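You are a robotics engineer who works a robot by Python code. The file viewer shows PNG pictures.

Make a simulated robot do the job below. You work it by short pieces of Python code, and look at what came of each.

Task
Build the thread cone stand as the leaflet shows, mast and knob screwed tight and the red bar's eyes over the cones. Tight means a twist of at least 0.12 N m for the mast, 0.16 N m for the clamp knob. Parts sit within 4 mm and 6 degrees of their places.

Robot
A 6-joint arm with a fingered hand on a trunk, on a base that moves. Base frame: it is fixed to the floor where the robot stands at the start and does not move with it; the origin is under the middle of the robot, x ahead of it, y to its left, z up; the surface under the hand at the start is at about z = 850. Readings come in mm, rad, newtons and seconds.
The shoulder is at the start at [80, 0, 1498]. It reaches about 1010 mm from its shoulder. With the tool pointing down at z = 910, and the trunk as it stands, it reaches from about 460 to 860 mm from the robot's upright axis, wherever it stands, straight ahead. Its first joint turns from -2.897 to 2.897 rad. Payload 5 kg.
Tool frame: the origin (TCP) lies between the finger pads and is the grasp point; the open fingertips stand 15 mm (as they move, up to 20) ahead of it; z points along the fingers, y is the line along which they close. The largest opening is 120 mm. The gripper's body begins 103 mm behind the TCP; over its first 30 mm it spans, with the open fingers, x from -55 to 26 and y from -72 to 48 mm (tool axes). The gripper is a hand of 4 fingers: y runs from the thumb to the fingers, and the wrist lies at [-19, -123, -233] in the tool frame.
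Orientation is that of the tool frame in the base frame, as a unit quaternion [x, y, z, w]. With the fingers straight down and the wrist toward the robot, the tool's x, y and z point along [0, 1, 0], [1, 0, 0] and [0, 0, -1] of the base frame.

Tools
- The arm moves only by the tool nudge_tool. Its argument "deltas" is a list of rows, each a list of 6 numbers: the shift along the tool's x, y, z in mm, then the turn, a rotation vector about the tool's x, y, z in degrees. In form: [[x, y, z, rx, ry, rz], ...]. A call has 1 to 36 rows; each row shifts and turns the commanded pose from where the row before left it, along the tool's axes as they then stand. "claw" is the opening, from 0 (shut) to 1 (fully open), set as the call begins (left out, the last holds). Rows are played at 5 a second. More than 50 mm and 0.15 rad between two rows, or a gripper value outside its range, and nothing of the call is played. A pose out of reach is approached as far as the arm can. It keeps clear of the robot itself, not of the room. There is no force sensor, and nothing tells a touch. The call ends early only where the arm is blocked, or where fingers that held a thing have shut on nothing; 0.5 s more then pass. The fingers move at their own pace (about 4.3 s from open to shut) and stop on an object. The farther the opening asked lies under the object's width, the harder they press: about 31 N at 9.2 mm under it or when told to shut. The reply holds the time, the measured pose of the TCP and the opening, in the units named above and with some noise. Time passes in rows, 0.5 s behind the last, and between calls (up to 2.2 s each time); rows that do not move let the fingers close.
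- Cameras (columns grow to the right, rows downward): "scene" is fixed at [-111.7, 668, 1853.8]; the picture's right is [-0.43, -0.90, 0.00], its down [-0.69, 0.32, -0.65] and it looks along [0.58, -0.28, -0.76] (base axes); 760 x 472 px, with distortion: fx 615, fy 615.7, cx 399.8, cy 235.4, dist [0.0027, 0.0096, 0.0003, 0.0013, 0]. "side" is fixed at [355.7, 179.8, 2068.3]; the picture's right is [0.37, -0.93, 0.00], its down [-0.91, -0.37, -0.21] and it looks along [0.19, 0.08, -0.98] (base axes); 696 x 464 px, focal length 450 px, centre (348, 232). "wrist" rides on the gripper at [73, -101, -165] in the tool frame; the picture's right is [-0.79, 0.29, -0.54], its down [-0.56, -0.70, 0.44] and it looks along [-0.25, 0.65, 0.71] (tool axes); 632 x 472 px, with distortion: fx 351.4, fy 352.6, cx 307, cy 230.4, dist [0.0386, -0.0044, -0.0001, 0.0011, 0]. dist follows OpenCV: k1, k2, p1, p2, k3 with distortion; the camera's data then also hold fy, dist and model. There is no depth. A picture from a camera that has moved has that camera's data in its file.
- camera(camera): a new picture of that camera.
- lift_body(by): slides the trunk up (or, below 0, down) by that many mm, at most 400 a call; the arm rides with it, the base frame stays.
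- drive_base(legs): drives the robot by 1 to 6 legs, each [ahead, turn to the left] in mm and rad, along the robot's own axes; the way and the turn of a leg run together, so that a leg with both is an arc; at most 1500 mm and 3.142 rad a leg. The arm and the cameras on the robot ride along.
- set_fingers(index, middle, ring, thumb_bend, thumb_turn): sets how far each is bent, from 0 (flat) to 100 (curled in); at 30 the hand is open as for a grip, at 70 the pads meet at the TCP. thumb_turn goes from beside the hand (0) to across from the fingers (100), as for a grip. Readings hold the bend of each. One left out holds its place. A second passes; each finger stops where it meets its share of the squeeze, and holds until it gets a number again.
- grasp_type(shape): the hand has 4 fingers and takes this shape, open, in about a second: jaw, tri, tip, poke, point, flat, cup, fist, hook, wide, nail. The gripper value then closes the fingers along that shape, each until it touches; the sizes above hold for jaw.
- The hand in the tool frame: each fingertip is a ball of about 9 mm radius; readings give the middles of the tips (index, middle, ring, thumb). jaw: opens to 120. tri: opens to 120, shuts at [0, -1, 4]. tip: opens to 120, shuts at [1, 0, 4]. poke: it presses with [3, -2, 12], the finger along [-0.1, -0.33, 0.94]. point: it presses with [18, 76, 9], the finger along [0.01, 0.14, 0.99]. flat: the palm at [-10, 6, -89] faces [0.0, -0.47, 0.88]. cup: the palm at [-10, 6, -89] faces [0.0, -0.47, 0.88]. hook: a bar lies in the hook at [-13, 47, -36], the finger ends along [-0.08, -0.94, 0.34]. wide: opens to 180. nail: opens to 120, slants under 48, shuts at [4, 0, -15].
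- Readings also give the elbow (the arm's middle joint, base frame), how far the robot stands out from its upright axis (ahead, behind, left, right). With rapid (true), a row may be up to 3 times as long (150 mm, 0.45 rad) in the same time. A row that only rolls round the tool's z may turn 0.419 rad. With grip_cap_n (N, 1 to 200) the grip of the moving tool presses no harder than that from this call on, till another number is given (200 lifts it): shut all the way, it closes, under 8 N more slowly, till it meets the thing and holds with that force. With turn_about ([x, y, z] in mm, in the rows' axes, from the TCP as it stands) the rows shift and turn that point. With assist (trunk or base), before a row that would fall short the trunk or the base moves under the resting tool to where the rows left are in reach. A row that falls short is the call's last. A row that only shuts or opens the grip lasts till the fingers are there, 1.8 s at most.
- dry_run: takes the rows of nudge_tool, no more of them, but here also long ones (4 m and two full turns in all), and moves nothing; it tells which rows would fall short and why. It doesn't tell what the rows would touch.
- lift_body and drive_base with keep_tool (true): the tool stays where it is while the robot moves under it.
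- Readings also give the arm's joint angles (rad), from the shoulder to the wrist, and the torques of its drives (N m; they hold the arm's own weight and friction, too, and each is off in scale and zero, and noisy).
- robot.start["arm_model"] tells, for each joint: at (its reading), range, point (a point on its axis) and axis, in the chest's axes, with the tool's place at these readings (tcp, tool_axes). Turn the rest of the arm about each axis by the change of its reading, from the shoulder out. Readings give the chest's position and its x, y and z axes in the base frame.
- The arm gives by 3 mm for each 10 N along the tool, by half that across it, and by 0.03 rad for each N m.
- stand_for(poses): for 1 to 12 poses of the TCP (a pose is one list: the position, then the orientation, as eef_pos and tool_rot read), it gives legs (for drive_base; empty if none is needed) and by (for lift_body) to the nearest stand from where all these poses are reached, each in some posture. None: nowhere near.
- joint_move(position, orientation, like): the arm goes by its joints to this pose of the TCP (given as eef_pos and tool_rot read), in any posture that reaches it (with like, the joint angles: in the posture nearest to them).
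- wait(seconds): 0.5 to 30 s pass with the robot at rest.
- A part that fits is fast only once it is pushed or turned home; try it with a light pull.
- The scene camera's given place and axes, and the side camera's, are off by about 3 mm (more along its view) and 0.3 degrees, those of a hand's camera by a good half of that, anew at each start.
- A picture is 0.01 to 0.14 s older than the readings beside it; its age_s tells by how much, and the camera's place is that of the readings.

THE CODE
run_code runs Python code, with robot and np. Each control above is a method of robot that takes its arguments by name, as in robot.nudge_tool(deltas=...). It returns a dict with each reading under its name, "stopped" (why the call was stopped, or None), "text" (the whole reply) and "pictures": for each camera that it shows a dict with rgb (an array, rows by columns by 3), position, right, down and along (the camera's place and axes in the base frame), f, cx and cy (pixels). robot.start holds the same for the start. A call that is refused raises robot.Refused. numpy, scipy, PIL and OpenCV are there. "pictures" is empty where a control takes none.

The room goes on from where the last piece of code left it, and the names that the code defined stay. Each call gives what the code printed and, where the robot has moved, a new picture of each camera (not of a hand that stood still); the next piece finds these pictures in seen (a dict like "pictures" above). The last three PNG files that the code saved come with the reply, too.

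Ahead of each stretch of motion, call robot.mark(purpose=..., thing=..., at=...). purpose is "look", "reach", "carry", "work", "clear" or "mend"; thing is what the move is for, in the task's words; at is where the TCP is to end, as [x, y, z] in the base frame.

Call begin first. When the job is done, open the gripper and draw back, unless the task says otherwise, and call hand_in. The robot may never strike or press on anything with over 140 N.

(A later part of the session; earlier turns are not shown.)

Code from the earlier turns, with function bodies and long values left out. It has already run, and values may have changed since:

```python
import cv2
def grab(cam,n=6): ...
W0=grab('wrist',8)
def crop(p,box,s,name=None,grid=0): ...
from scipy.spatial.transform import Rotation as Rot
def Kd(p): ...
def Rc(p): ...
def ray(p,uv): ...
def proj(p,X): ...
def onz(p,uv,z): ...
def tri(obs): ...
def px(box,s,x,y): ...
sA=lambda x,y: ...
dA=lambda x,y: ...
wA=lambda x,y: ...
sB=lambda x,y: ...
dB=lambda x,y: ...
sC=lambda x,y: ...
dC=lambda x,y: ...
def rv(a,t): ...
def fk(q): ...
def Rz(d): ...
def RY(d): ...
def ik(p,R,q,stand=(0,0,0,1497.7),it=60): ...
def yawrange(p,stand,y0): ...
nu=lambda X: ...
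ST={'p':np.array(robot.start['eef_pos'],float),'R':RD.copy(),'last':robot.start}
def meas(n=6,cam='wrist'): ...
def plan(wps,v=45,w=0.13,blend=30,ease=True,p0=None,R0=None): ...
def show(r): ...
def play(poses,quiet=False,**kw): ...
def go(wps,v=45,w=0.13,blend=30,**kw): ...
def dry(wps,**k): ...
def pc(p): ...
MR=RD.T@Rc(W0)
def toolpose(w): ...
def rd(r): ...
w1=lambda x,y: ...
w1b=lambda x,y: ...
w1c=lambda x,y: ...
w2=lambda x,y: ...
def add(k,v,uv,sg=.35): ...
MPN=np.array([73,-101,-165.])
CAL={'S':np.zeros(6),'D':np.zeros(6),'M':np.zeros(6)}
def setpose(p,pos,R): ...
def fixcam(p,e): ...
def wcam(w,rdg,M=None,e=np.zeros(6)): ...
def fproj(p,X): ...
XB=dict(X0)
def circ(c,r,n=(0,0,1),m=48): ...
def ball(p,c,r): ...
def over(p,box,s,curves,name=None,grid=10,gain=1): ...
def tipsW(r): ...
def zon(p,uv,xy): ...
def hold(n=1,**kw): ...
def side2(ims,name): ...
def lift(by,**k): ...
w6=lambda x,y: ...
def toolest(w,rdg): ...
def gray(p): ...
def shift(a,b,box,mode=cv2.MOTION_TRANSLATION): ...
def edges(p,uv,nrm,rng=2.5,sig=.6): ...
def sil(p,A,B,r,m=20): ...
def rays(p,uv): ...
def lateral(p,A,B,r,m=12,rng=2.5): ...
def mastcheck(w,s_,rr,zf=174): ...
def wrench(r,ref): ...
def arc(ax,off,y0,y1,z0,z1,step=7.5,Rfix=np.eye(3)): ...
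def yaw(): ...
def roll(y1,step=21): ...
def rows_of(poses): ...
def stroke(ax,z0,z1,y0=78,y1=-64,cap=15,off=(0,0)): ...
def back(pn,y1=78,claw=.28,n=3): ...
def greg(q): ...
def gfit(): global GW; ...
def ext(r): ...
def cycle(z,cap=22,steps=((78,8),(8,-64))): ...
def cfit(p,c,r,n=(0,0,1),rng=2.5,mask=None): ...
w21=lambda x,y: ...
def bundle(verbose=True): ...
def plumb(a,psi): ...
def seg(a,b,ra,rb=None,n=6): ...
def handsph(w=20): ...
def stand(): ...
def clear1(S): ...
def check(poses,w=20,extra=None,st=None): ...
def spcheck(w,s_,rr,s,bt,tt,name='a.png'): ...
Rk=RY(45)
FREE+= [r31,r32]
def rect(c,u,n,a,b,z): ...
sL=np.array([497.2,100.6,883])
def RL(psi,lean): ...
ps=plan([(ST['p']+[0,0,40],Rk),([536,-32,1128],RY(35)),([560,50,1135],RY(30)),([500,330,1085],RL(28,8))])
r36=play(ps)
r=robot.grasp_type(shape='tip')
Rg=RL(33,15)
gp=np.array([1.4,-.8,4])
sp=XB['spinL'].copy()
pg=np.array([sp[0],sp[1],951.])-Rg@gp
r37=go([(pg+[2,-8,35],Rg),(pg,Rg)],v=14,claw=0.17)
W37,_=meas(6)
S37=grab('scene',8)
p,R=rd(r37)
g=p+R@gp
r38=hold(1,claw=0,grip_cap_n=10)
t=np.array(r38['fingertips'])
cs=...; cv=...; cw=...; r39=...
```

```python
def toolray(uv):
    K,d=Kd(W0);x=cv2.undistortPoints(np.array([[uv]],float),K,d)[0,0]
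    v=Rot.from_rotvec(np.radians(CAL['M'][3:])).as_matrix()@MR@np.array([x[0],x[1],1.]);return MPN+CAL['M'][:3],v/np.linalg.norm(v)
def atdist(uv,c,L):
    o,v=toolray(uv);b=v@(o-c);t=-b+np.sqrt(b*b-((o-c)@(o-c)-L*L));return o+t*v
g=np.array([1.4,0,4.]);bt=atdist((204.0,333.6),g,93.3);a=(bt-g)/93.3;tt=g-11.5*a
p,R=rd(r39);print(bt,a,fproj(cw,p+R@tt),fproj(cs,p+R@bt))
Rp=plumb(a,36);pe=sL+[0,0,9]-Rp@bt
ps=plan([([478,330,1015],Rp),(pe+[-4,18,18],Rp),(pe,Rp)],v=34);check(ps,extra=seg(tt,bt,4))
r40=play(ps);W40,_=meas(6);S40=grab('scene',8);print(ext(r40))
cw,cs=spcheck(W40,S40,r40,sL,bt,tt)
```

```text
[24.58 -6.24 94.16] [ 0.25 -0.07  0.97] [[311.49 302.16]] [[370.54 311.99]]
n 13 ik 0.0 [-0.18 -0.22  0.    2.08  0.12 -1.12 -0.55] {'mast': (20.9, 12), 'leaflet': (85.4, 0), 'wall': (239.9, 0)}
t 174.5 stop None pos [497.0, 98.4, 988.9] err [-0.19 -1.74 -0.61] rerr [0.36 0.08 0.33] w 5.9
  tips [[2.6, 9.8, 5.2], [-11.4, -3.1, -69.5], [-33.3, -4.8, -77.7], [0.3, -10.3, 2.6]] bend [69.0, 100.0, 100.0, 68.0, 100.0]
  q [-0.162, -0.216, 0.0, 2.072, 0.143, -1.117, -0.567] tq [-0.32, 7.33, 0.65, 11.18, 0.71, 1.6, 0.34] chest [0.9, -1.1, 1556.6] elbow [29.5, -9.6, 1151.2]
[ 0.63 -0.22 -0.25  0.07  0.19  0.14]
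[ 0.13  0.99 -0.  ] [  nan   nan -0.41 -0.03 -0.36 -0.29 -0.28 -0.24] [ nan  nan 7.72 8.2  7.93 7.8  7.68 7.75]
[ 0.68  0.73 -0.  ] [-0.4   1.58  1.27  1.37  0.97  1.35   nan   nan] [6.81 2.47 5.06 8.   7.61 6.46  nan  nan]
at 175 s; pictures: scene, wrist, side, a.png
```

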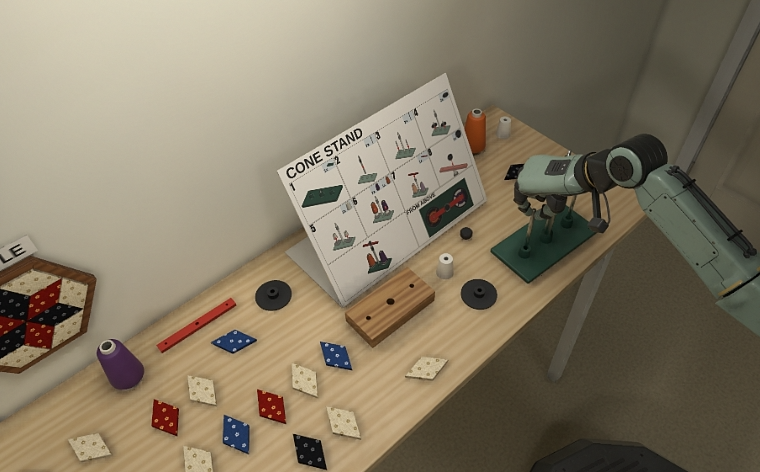

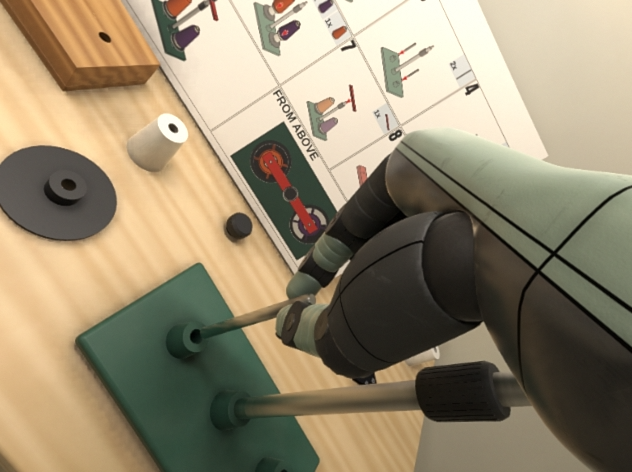

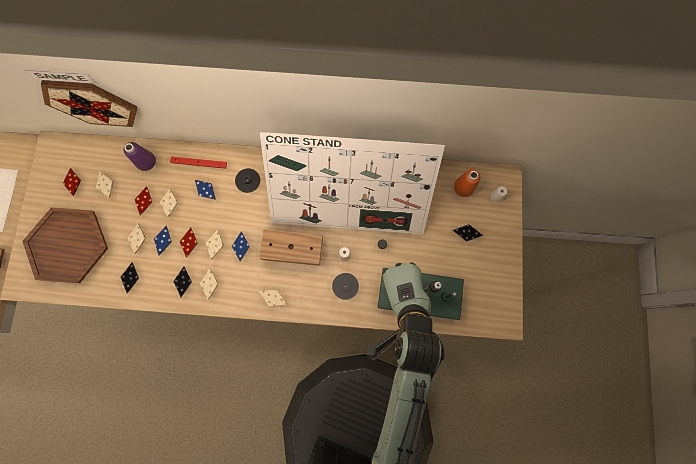

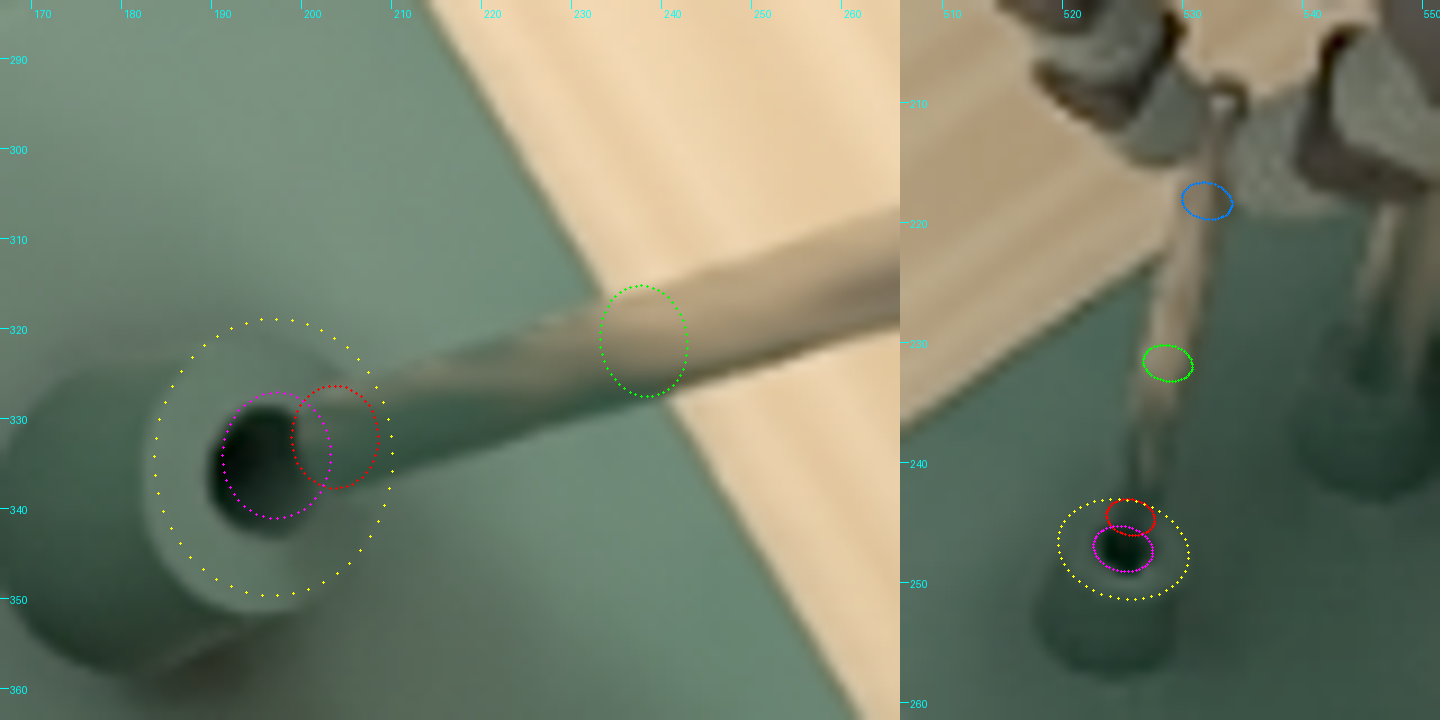

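```python
r41=go([(ST['p']+[-1.5,-.5,-7],Rp)],v=3.5);W41,_=meas(6);S41=grab('scene',8);print(ext(r41))
cw,cs=spcheck(W41,S41,r41,sL,bt,tt)
```

```text
t 175.7 stop None pos [496.2, 99.3, 979.7] err [ 0.51 -0.34 -2.81] rerr [ 0.32 -0.04  0.18] w 5.9
  tips [[2.6, 9.8, 5.2], [-11.4, -3.1, -69.5], [-33.3, -4.8, -77.7], [0.3, -10.3, 2.6]] bend [69.0, 100.0, 100.0, 68.0, 100.0]
  q [-0.166, -0.223, 0.0, 2.056, 0.141, -1.094, -0.567] tq [-0.3, 7.21, 0.57, 11.11, 0.69, 1.68, 0.32] chest [0.8, -1.2, 1556.6] elbow [28.9, -7.8, 1152.8]
[ 0.18 -0.25  0.16  0.06  0.22  0.12]
[ 0.14  0.99 -0.  ] [0.5   nan 0.07  nan 0.23 0.28 0.31 0.39] [9.71  nan 7.73  nan 8.07 7.81 7.76 7.82]
[ 0.68  0.73 -0.  ] [-0.7    nan -0.3    nan  1.27 -0.39 -0.19  2.59] [11.79   nan  6.22   nan  4.3   6.84  6.07 12.03]
at 176 s; pictures: scene, wrist, side, a.png
```

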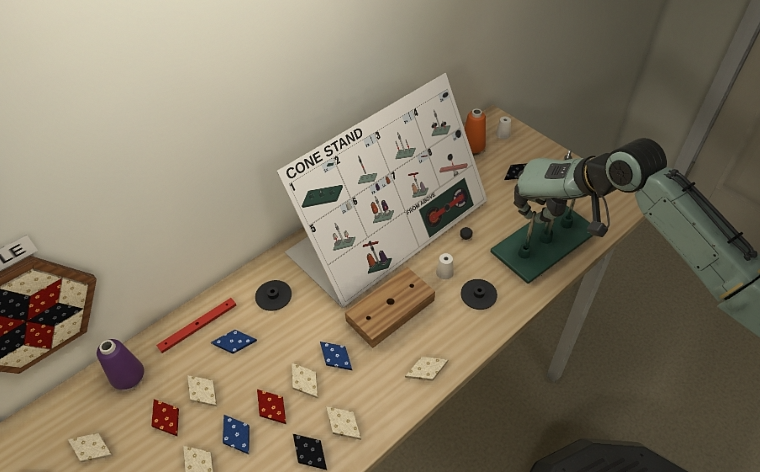

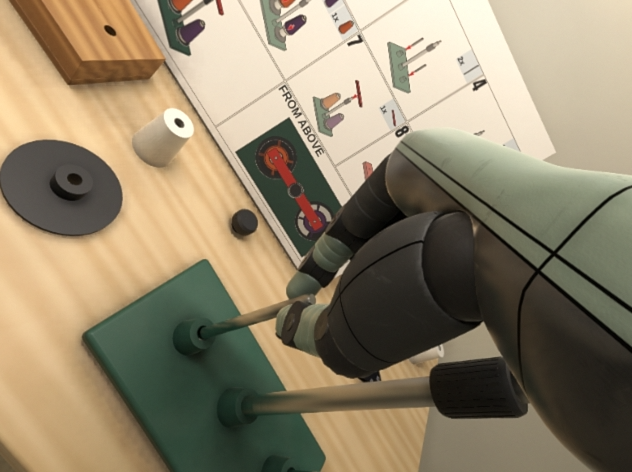

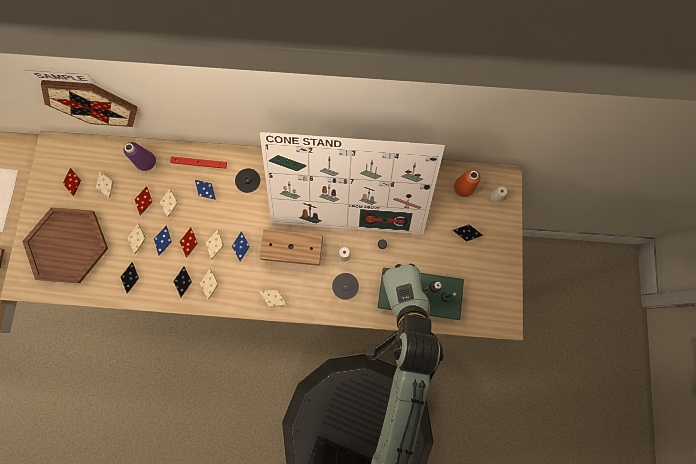

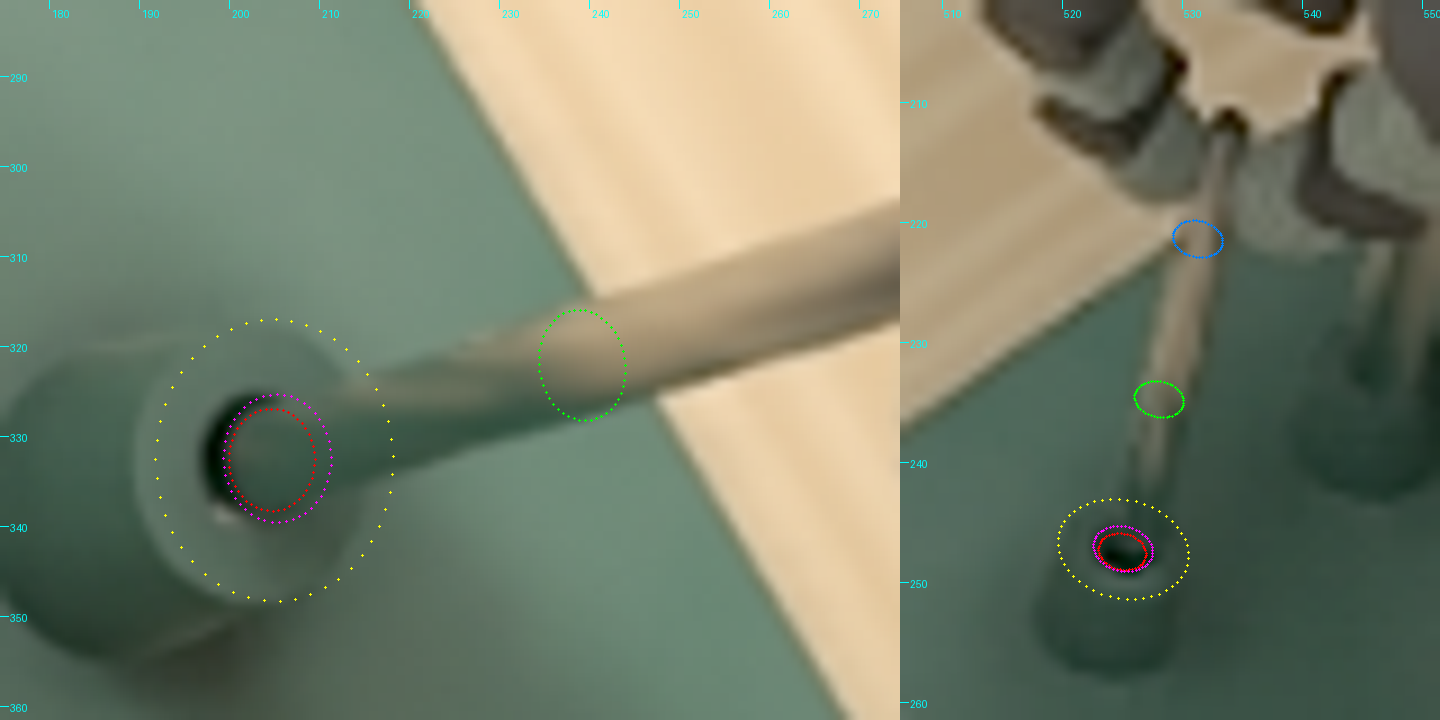

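```python
robot.mark(purpose='work',thing='second spindle',at=[496,100,958])
r42=go([(ST['p']+[0,.3,-3],Rp),(ST['p']+[0,.3,-10],Rp)],v=3);e=ext(r42);print(e)
if e[2]<4:
    r42=go([(ST['p']+[.3,0,-15],Rp)],v=4);e=ext(r42);print(e)
    for i in range(2):
        if e[2]>7:break
        r42=go([(ST['p']+[0,0,-3],Rp)],v=1.5);e=ext(r42);print(e)
W42,_=meas(6);S42=grab('scene',8)
cw=wcam(W42,rd(r42));cs=fixcam(S42,CAL['S'])
cv=[circ([sL[0],sL[1],z],4) for z in(966.5,925)]+[circ(sL,5),circ(sL,11)]
side2([over(cw,(200,275,330,365),7,cv,gain=1.5),over(cs,(510,205,545,260),13,cv,gain=1.5)],'a.png')
```

```text
t 176.9 stop None pos [496.0, 100.1, 971.9] err [ 0.31  0.16 -0.61] rerr [ 0.32 -0.04  0.18] w 5.8
  tips [[2.6, 9.8, 5.2], [-11.4, -3.1, -69.5], [-33.3, -4.8, -77.7], [0.3, -10.3, 2.6]] bend [69.0, 100.0, 100.0, 68.0, 100.0]
  q [-0.169, -0.227, 0.0, 2.033, 0.141, -1.066, -0.569] tq [0.48, 7.52, 0.63, 10.98, 0.8, 1.67, 0.28] chest [0.8, -1.1, 1556.6] elbow [26.7, -5.8, 1153.8]
[-0.47  0.15  0.45 -0.09  0.13 -0.05]
t 178.0 stop None pos [497.7, 98.3, 958.0] err [ 1.71 -1.64  0.49] rerr [ 0.32 -0.04  0.18] w 5.9
  tips [[2.6, 9.8, 5.2], [-11.4, -3.1, -69.5], [-33.3, -4.8, -77.7], [0.3, -10.3, 2.6]] bend [69.0, 100.0, 100.0, 68.0, 100.0]
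  q [-0.168, -0.227, 0.0, 1.993, 0.145, -1.026, -0.578] tq [-0.01, 6.61, 0.5, 10.51, 0.67, 1.15, 0.31] chest [0.7, -1.2, 1556.6] elbow [26.7, -5.8, 1153.8]
[1.32 0.35 0.59 0.03 0.07 0.05]
t 178.6 stop None pos [496.2, 100.4, 957.5] err [0.21 0.46 2.99] rerr [ 0.37 -0.19  0.2 ] w 5.9
  tips [[2.6, 9.8, 5.2], [-11.4, -3.1, -69.5], [-33.3, -4.8, -77.7], [0.3, -10.3, 2.6]] bend [69.0, 100.0, 100.0, 68.0, 100.0]
  q [-0.168, -0.23, 0.0, 1.99, 0.147, -1.018, -0.578] tq [0.39, 3.52, 0.62, 7.65, 0.63, 0.12, 0.26] chest [-0.5, -0.1, 1557.1] elbow [26.9, -11.8, 1154.9]
[ 2.42  0.78  6.01 -0.07  0.05 -0.09]
t 179.2 stop None pos [496.2, 101.1, 953.0] err [0.21 1.16 1.49] rerr [0.38 0.08 0.23] w 5.8
  tips [[2.6, 9.8, 5.2], [-11.4, -3.1, -69.5], [-33.3, -4.8, -77.7], [0.6, -11.8, 2.9]] bend [69.0, 100.0, 100.0, 68.0, 100.0]
  q [-0.169, -0.23, 0.0, 1.979, 0.145, -1.009, -0.578] tq [0.04, 5.39, 0.69, 9.24, 0.64, 0.8, 0.3] chest [-0.5, 0.2, 1557.3] elbow [25.9, -11.3, 1153.4]
[1.29 0.29 3.25 0.01 0.08 0.03]
at 179 s; pictures: scene, wrist, side, a.png
```

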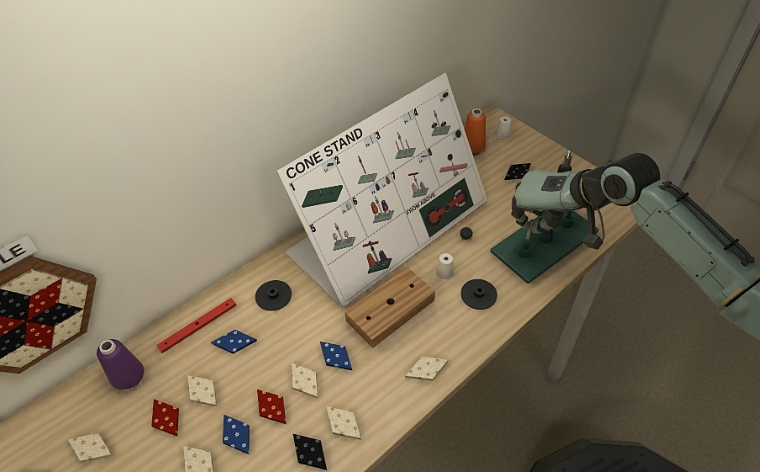

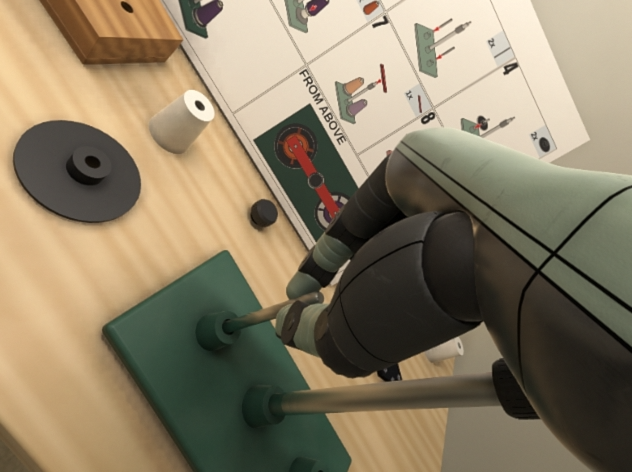

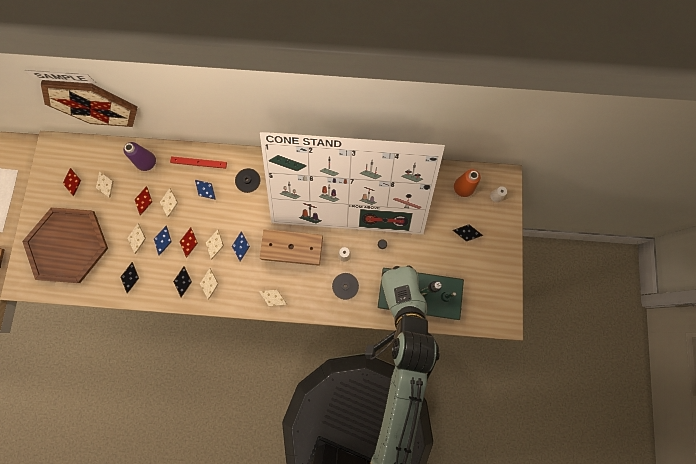

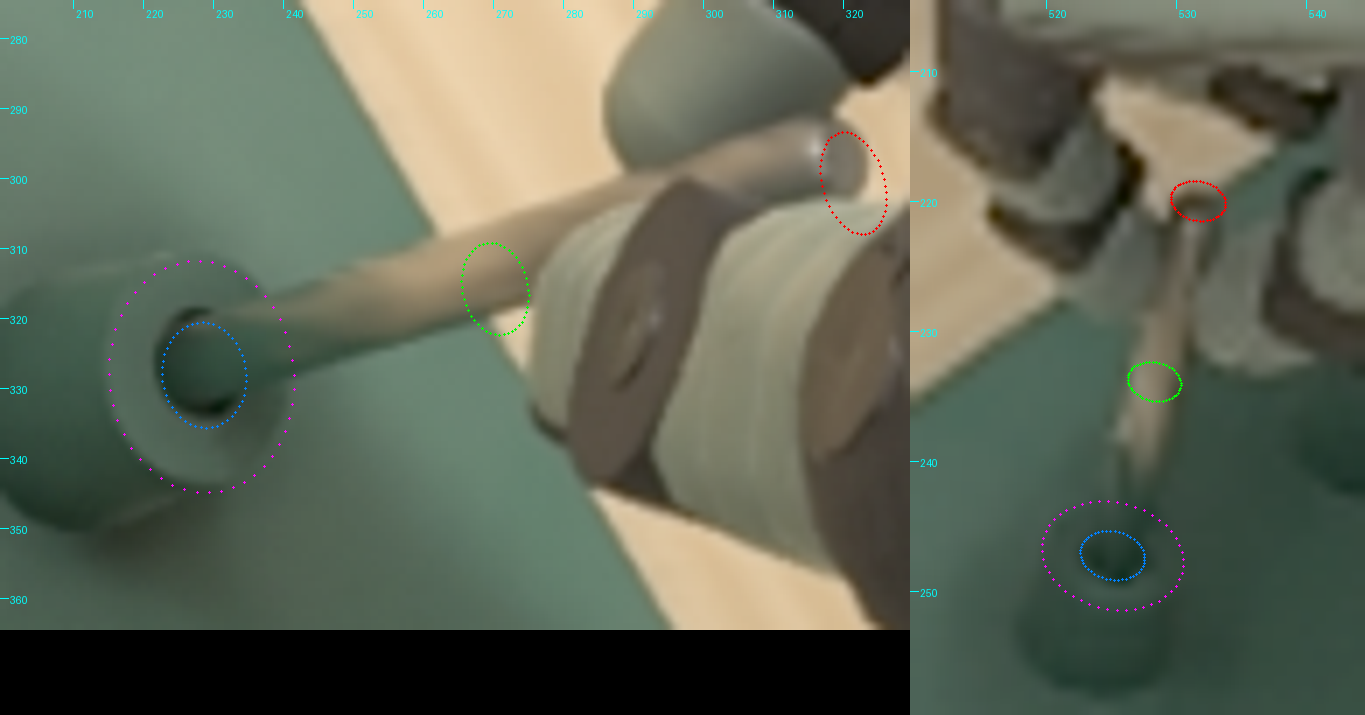

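```python
r43=go([(ST['p']+[0,0,6],Rp)],v=2);print(ext(r43))
W43,_=meas(6);S43=grab('scene',8)
side2([over(w,(200,275,330,365),6,[],gain=1.5) for w in (W42,W43)],'a.png')
side2([over(fixcam(s,CAL['S']),(510,205,545,260),13,cv,gain=1.5) for s in (S42,S43)],'b.png')
```

```text
t 180.6 stop None pos [494.7, 100.7, 955.7] err [-1.29  0.76 -1.81] rerr [0.38 0.08 0.23] w 4.9
  tips [[2.6, 9.8, 5.2], [-11.4, -3.1, -69.5], [-33.3, -4.8, -77.7], [0.6, -11.8, 2.9]] bend [69.0, 100.0, 100.0, 68.0, 100.0]
  q [-0.169, -0.232, 0.0, 1.991, 0.143, -1.021, -0.574] tq [-0.06, 7.83, 0.6, 11.44, 0.71, 1.45, 0.34] chest [-0.5, 0.1, 1557.4] elbow [25.9, -11.3, 1153.4]
[ 0.73  0.16 -1.28  0.06 -0.    0.09]
at 181 s; pictures: scene, wrist, side, a.png, b.png
```

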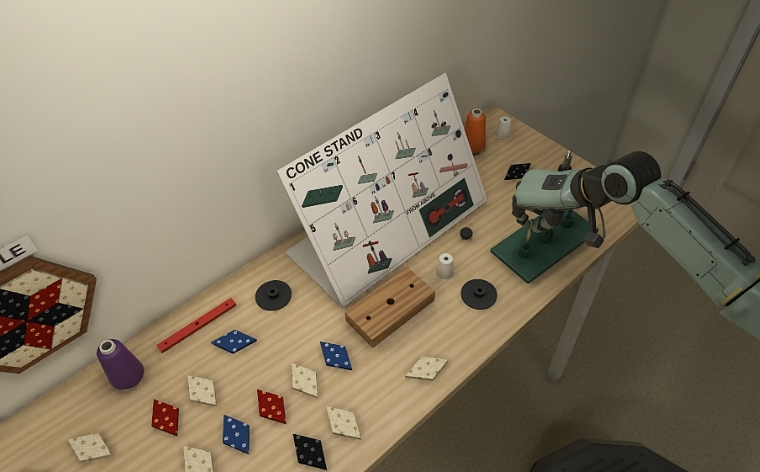

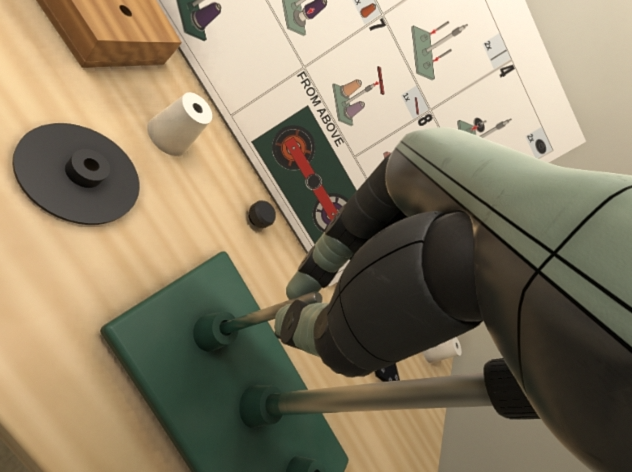

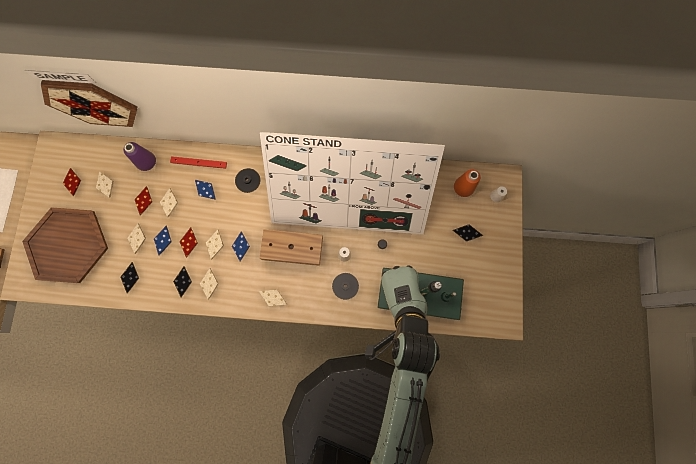

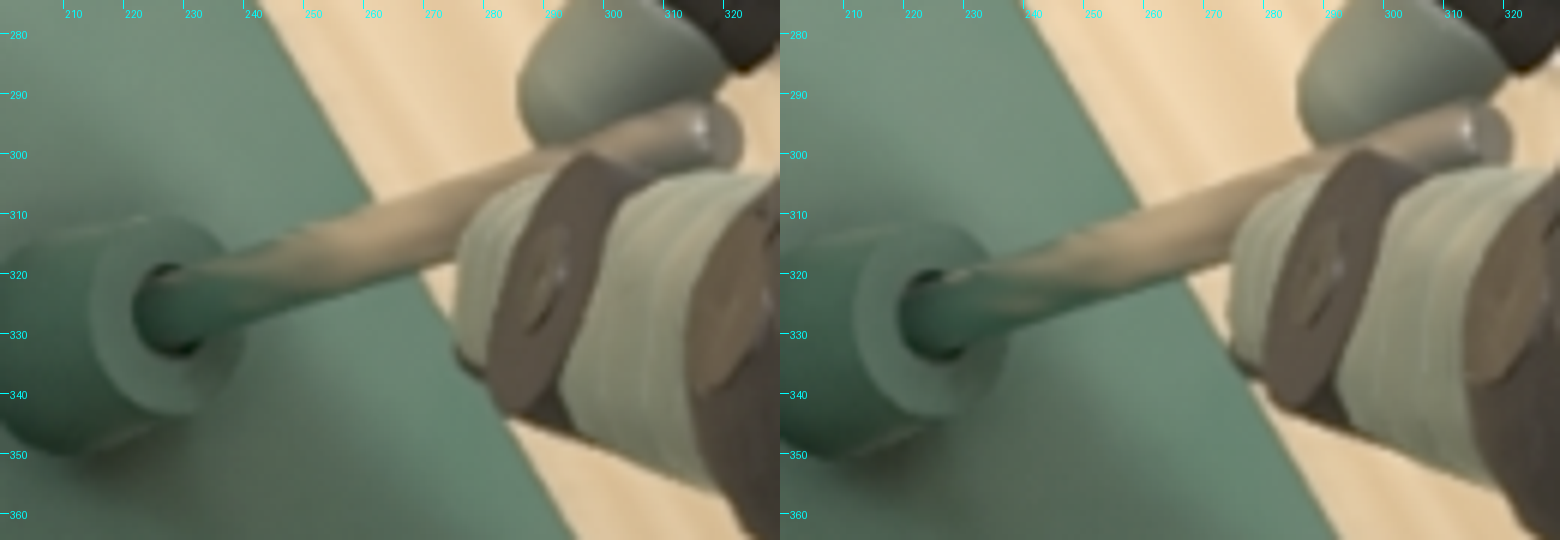

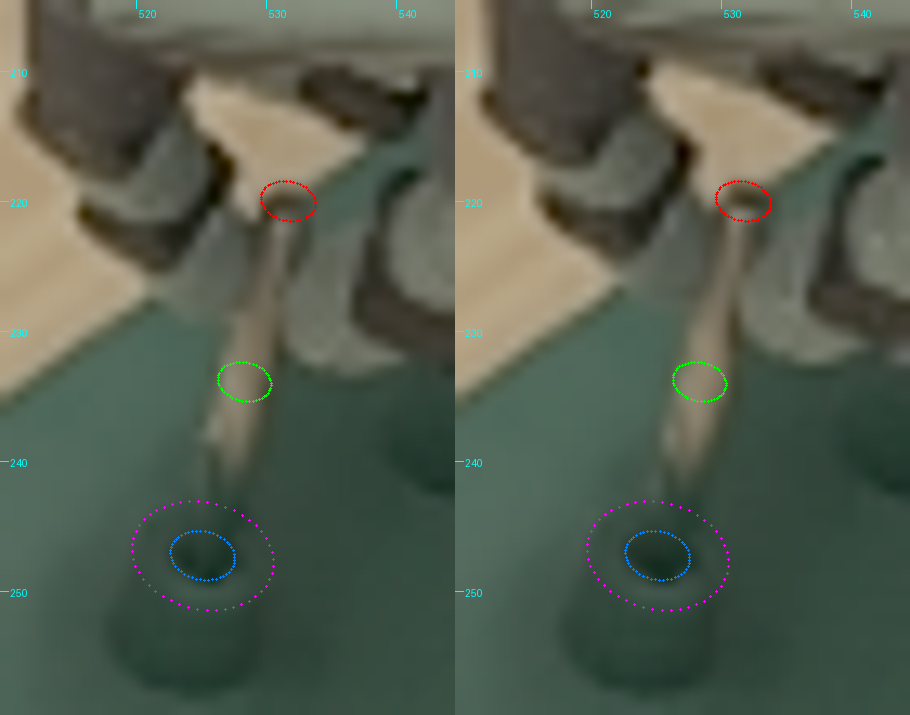

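```python
r44=go([(ST['p']+[0,0,4],Rp)],v=2);print(ext(r44))
W44,_=meas(6);S44=grab('scene',8)
side2([over(w,(200,275,330,365),6,[],gain=1.5) for w in (W43,W44)],'a.png')
side2([over(fixcam(s,CAL['S']),(510,205,545,260),13,cv,gain=1.5) for s in (S42,S43,S44)],'b.png')
```

```text
t 181.2 stop None pos [495.3, 99.9, 962.6] err [-0.69 -0.04  1.09] rerr [0.38 0.08 0.23] w 3.5
  tips [[2.6, 9.8, 5.2], [-11.4, -3.1, -69.5], [-33.3, -4.8, -77.7], [1.2, -11.8, 2.5]] bend [68.0, 100.0, 100.0, 69.0, 100.0]
  q [-0.164, -0.23, 0.0, 2.004, 0.147, -1.037, -0.578] tq [-0.15, 7.95, 0.58, 11.11, 0.66, 1.53, 0.34] chest [-0.4, 0.1, 1557.4] elbow [26.2, -3.5, 1152.3]
[-0.21 -0.08 -0.17  0.08  0.02  0.12]
at 181 s; pictures: scene, wrist, side, a.png, b.png
```

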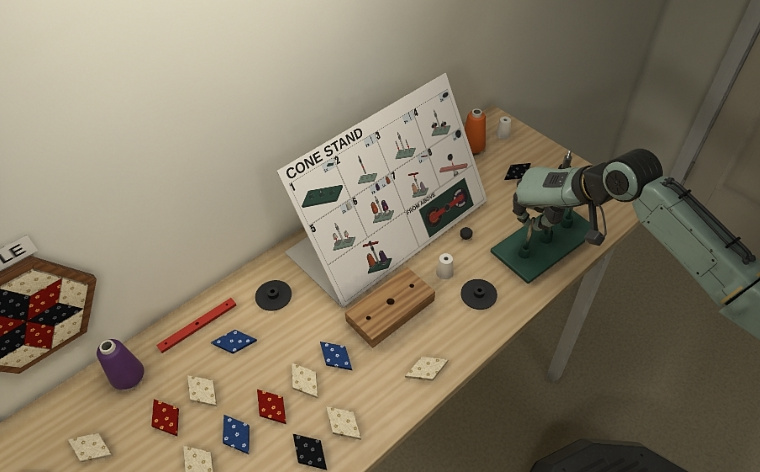

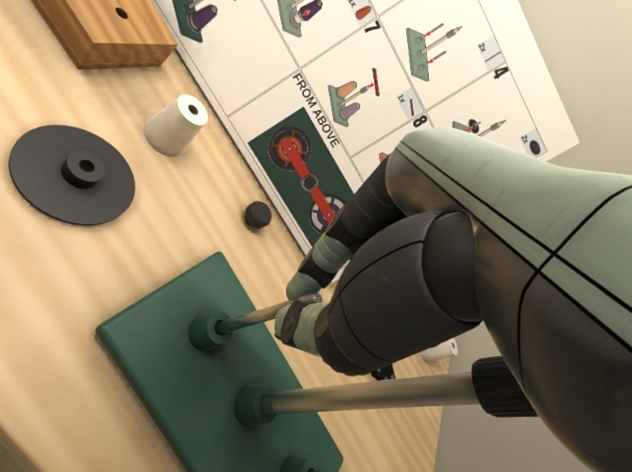

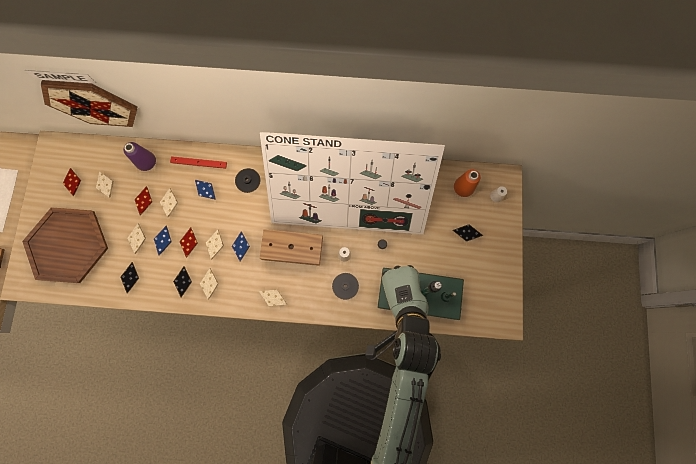

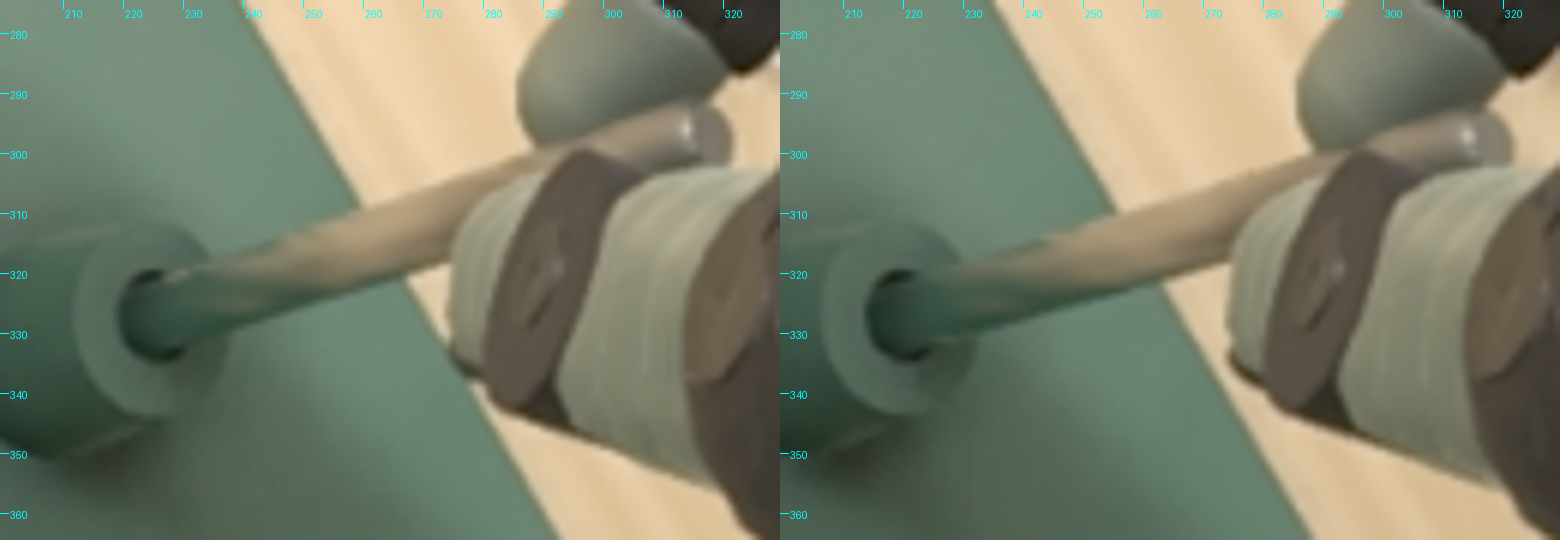

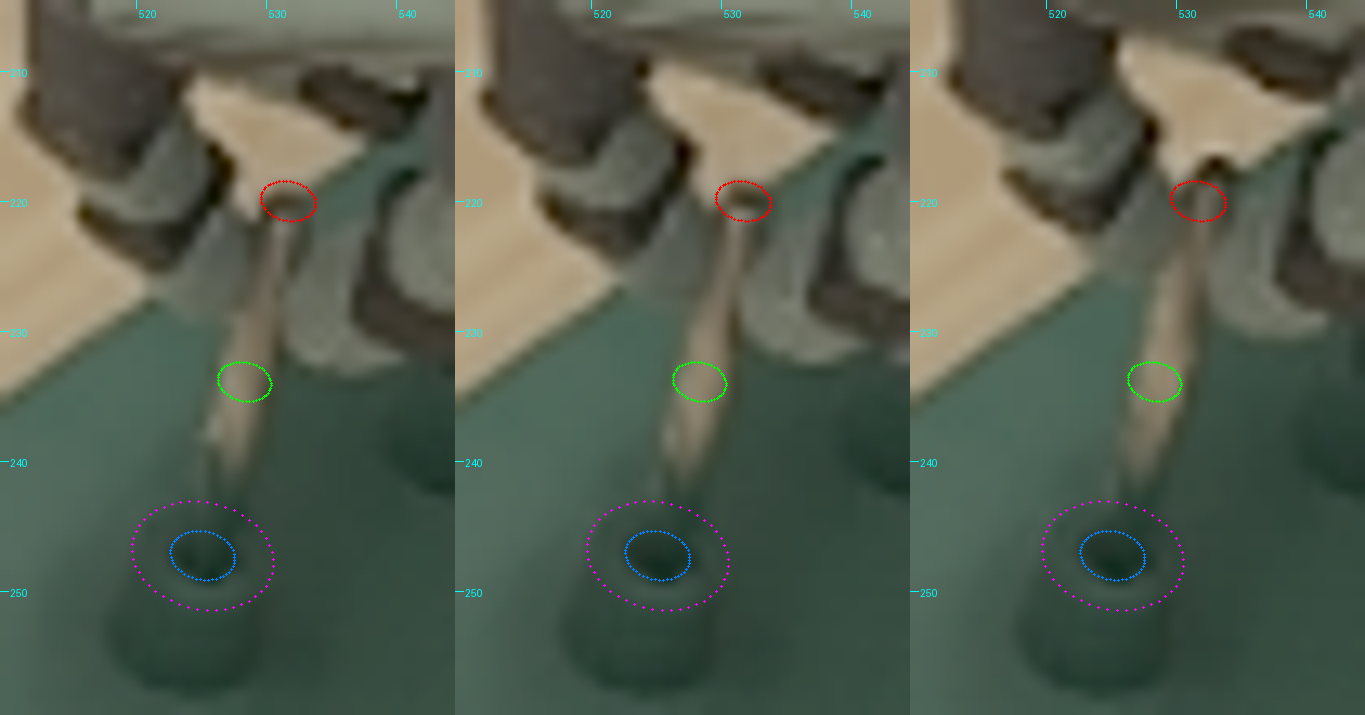

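```python
r=go([([496.2,100.1,954.5],Rp)],v=3);print(ext(r))
r45=hold(1,claw=0.14);W45,_=meas(6);S45=grab('scene',8)
it=np.array(r45['fingertips'][0]);print(it)
Rk=RL(30,9);top=np.array([sL[0],sL[1],965.5]);pk=top+[0,0,8]-Rk@it
ps=plan([(ST['p']+[0,0,29],Rp),(pk+[0,0,7],Rk)],v=10,blend=4);check(ps+[(pk-[0,0,4],Rk)])
r46=play(ps);W46,_=meas(6);S46=grab('scene',8);FREE.append(r46);gfit()
cw=wcam(W46,rd(r46));cs=fixcam(S46,CAL['S']);t=tipsW(r46)[0];print(t)
cv=[circ(top,4),circ(sL,5),circ([sL[0],sL[1],t[2]],1)]
side2([over(cw,(210,255,330,345),7,cv+[ball(cw,t,8)],gain=1.5),over(cs,(512,200,547,255),13,cv+[ball(cs,t,8)],gain=1.5)],'a.png')
```

```text
t 182.3 stop None pos [495.6, 101.3, 954.6] err [-0.6  1.2  0.1] rerr [0.26 0.13 0.32] w 3.5
  tips [[2.6, 9.8, 5.2], [-11.4, -3.1, -69.5], [-33.3, -4.8, -77.7], [1.2, -11.1, 3.9]] bend [68.0, 100.0, 100.0, 69.0, 100.0]
  q [-0.169, -0.23, 0.0, 1.983, 0.145, -1.014, -0.578] tq [0.5, 6.61, 0.67, 11.02, 0.79, 1.48, 0.26] chest [-0.4, 0.2, 1557.4] elbow [21.7, -7.9, 1153.5]
[ 1.05  0.6  -0.07 -0.1   0.2  -0.07]
t 183.8 stop None pos [495.5, 101.2, 954.6] err [-0.7  1.1  0.1] rerr [0.26 0.13 0.32] w 16.8
  tips [[1.0, 17.8, 5.6], [-10.9, -4.7, -59.2], [-32.9, -8.7, -66.1], [0.5, -18.4, 3.9]] bend [63.0, 95.0, 96.0, 64.0, 100.0]
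  q [-0.169, -0.232, 0.0, 1.984, 0.145, -1.014, -0.578] tq [0.03, 7.51, 0.68, 11.1, 0.72, 1.52, 0.3] chest [-0.5, 0.1, 1557.4] elbow [21.7, -7.9, 1153.5]
[ 1.  17.8  5.6]
n 8 ik 0.0 [-0.16 -0.21  0.    2.06  0.11 -1.2  -0.43] {'mast': (13.9, 6), 'leaflet': (161.4, 0), 'wall': (333.2, 2)}
t 185.7 stop None pos [480.3, 91.4, 985.6] err [-1.54 -0.2  -0.59] rerr [0.13 0.19 0.08] w 16.8
  tips [[1.0, 17.8, 5.6], [-11.0, -4.0, -55.9], [-32.9, -8.7, -66.1], [0.5, -18.4, 3.9]] bend [63.0, 93.0, 95.0, 64.0, 100.0]
  q [-0.154, -0.204, 0.0, 2.089, 0.108, -1.232, -0.426] tq [-0.35, 7.36, 0.59, 10.55, 0.6, 1.53, 0.33] chest [-0.3, 0.2, 1557.4] elbow [36.3, -5.4, 1149.7]
[495.63 100.43 979.88]
at 186 s; pictures: scene, wrist, side, a.png
```

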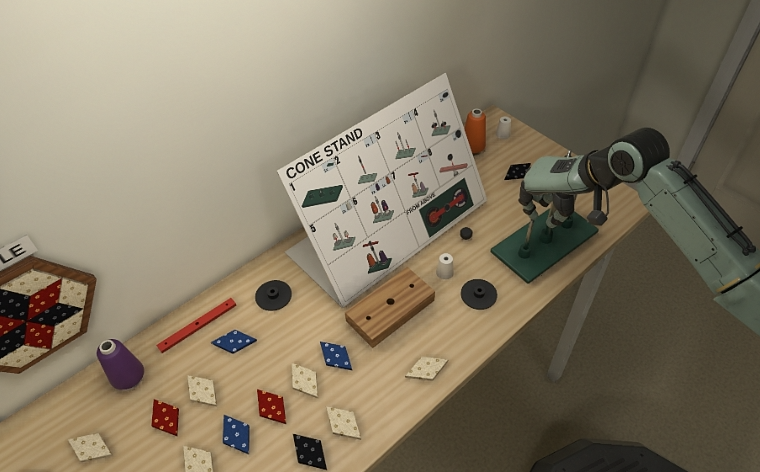

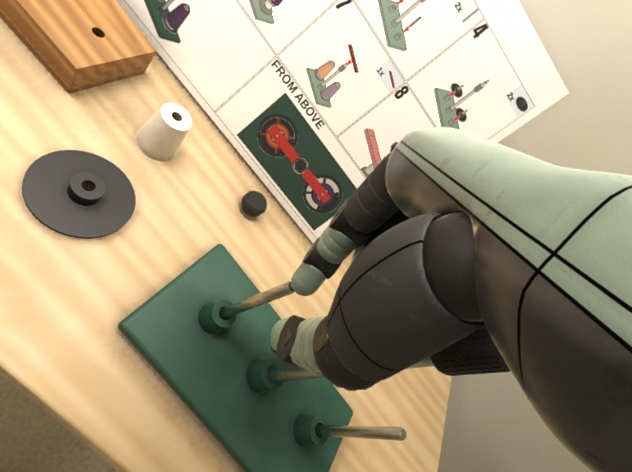

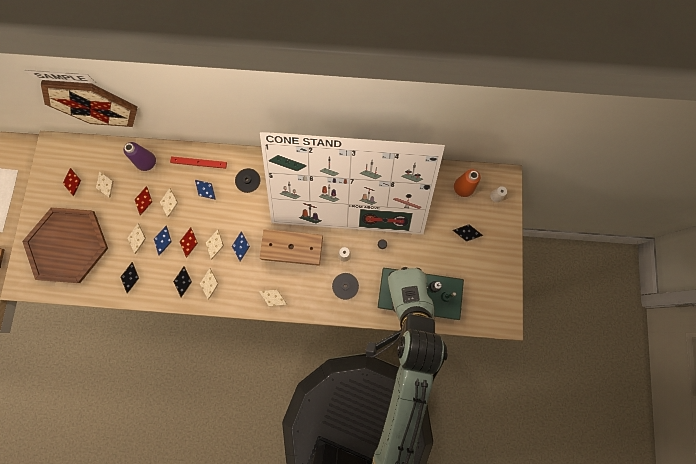

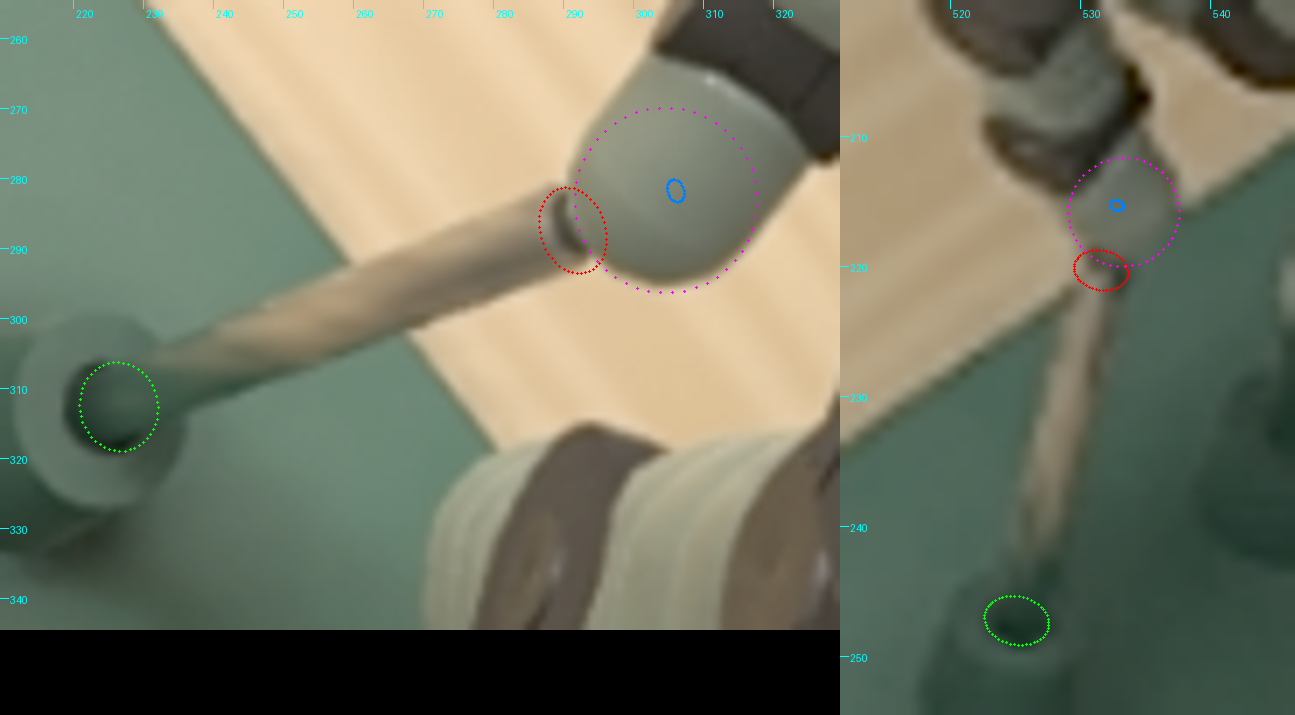

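```python
r47=go([(ST['p']+[.3,0,-11],Rk)],v=3);e=ext(r47);print(e)
for i in range(4):
    if e[2]>27 or np.linalg.norm(e[:2])>6:break
    r47=go([(ST['p']+[0,0,-4],Rk)],v=2);e=ext(r47);print(e)
W47,_=meas(6);S47=grab('scene',8)
side2([over(wcam(W47,rd(r47)),(210,255,330,345),7,cv,gain=1.5),over(fixcam(S47,CAL['S']),(512,200,547,255),13,cv,gain=1.5)],'a.png')
```

```text
t 187.1 stop None pos [483.1, 92.4, 980.4] err [0.96 0.8  5.21] rerr [ 0.14 -0.49  0.06] w 16.3
  tips [[1.4, 16.1, 5.2], [-11.0, -4.0, -55.9], [-32.9, -8.7, -66.1], [0.5, -18.4, 3.9]] bend [65.0, 93.0, 95.0, 64.0, 100.0]
  q [-0.157, -0.208, 0.0, 2.068, 0.11, -1.201, -0.426] tq [0.64, 3.83, 0.54, 6.16, 0.31, -0.23, 0.17] chest [-0.5, 0.4, 1558.5] elbow [35.8, -4.6, 1153.9]
[ 0.82  1.15  9.1  -0.02 -0.19 -0.11]
t 188.0 stop None pos [484.0, 92.7, 979.8] err [1.86 1.1  8.61] rerr [ 0.42 -0.91  0.1 ] w 16.5
  tips [[2.5, 17.8, 4.6], [-11.0, -4.0, -55.9], [-32.9, -8.7, -66.1], [0.5, -18.4, 3.9]] bend [64.0, 93.0, 95.0, 64.0, 100.0]
  q [-0.155, -0.209, 0.0, 2.066, 0.113, -1.187, -0.429] tq [0.59, 0.11, 0.61, 3.39, 0.11, -1.17, 0.1] chest [-1.7, 0.5, 1557.9] elbow [31.8, -8.0, 1151.1]
[ 2.39  1.57 14.91 -0.03 -0.06 -0.13]
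t 188.6 stop None pos [485.2, 92.9, 978.9] err [ 3.06  1.3  11.71] rerr [ 0.61 -1.29  0.04] w 18.1
  tips [[2.1, 17.2, 4.5], [-11.0, -4.0, -55.9], [-32.9, -8.7, -66.1], [0.5, -18.4, 3.9]] bend [64.0, 93.0, 95.0, 64.0, 100.0]
  q [-0.154, -0.211, 0.0, 2.061, 0.115, -1.175, -0.431] tq [0.82, -2.34, 0.69, -0.2, -0.21, -2.4, 0.04] chest [-2.7, -1.1, 1559.2] elbow [31.8, -8.0, 1151.1]
[ 2.48  2.14 21.85 -0.01 -0.29 -0.17]
t 189.4 stop None pos [485.6, 93.9, 979.8] err [ 3.46  2.3  16.61] rerr [ 0.68 -1.85  0.08] w 17.1
  tips [[2.2, 16.4, 4.8], [-11.0, -4.0, -55.9], [-32.9, -8.7, -66.1], [0.5, -18.4, 3.9]] bend [65.0, 93.0, 95.0, 64.0, 100.0]
  q [-0.155, -0.213, 0.0, 2.059, 0.117, -1.164, -0.429] tq [0.4, -5.48, 0.58, -2.54, -0.39, -3.28, 0.02] chest [-2.9, -0.8, 1556.7] elbow [31.8, -8.0, 1151.1]
[ 4.09  2.16 26.52  0.05 -0.2  -0.11]
t 189.9 stop None pos [486.1, 95.3, 978.6] err [ 3.96  3.7  19.41] rerr [ 0.82 -2.07  0.1 ] w 17.8
  tips [[1.6, 16.6, 4.4], [-11.0, -4.0, -55.9], [-32.9, -8.7, -66.1], [0.5, -18.4, 3.9]] bend [65.0, 93.0, 95.0, 64.0, 100.0]
  q [-0.154, -0.213, 0.0, 2.056, 0.119, -1.154, -0.431] tq [0.8, -8.09, 0.63, -5.87, -0.65, -4.37, -0.05] chest [-4.1, -1.5, 1558.2] elbow [31.9, -8.2, 1152.3]
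[ 4.17  2.75 33.13  0.02 -0.32 -0.18]
at 190 s; pictures: scene, wrist, side, a.png
```

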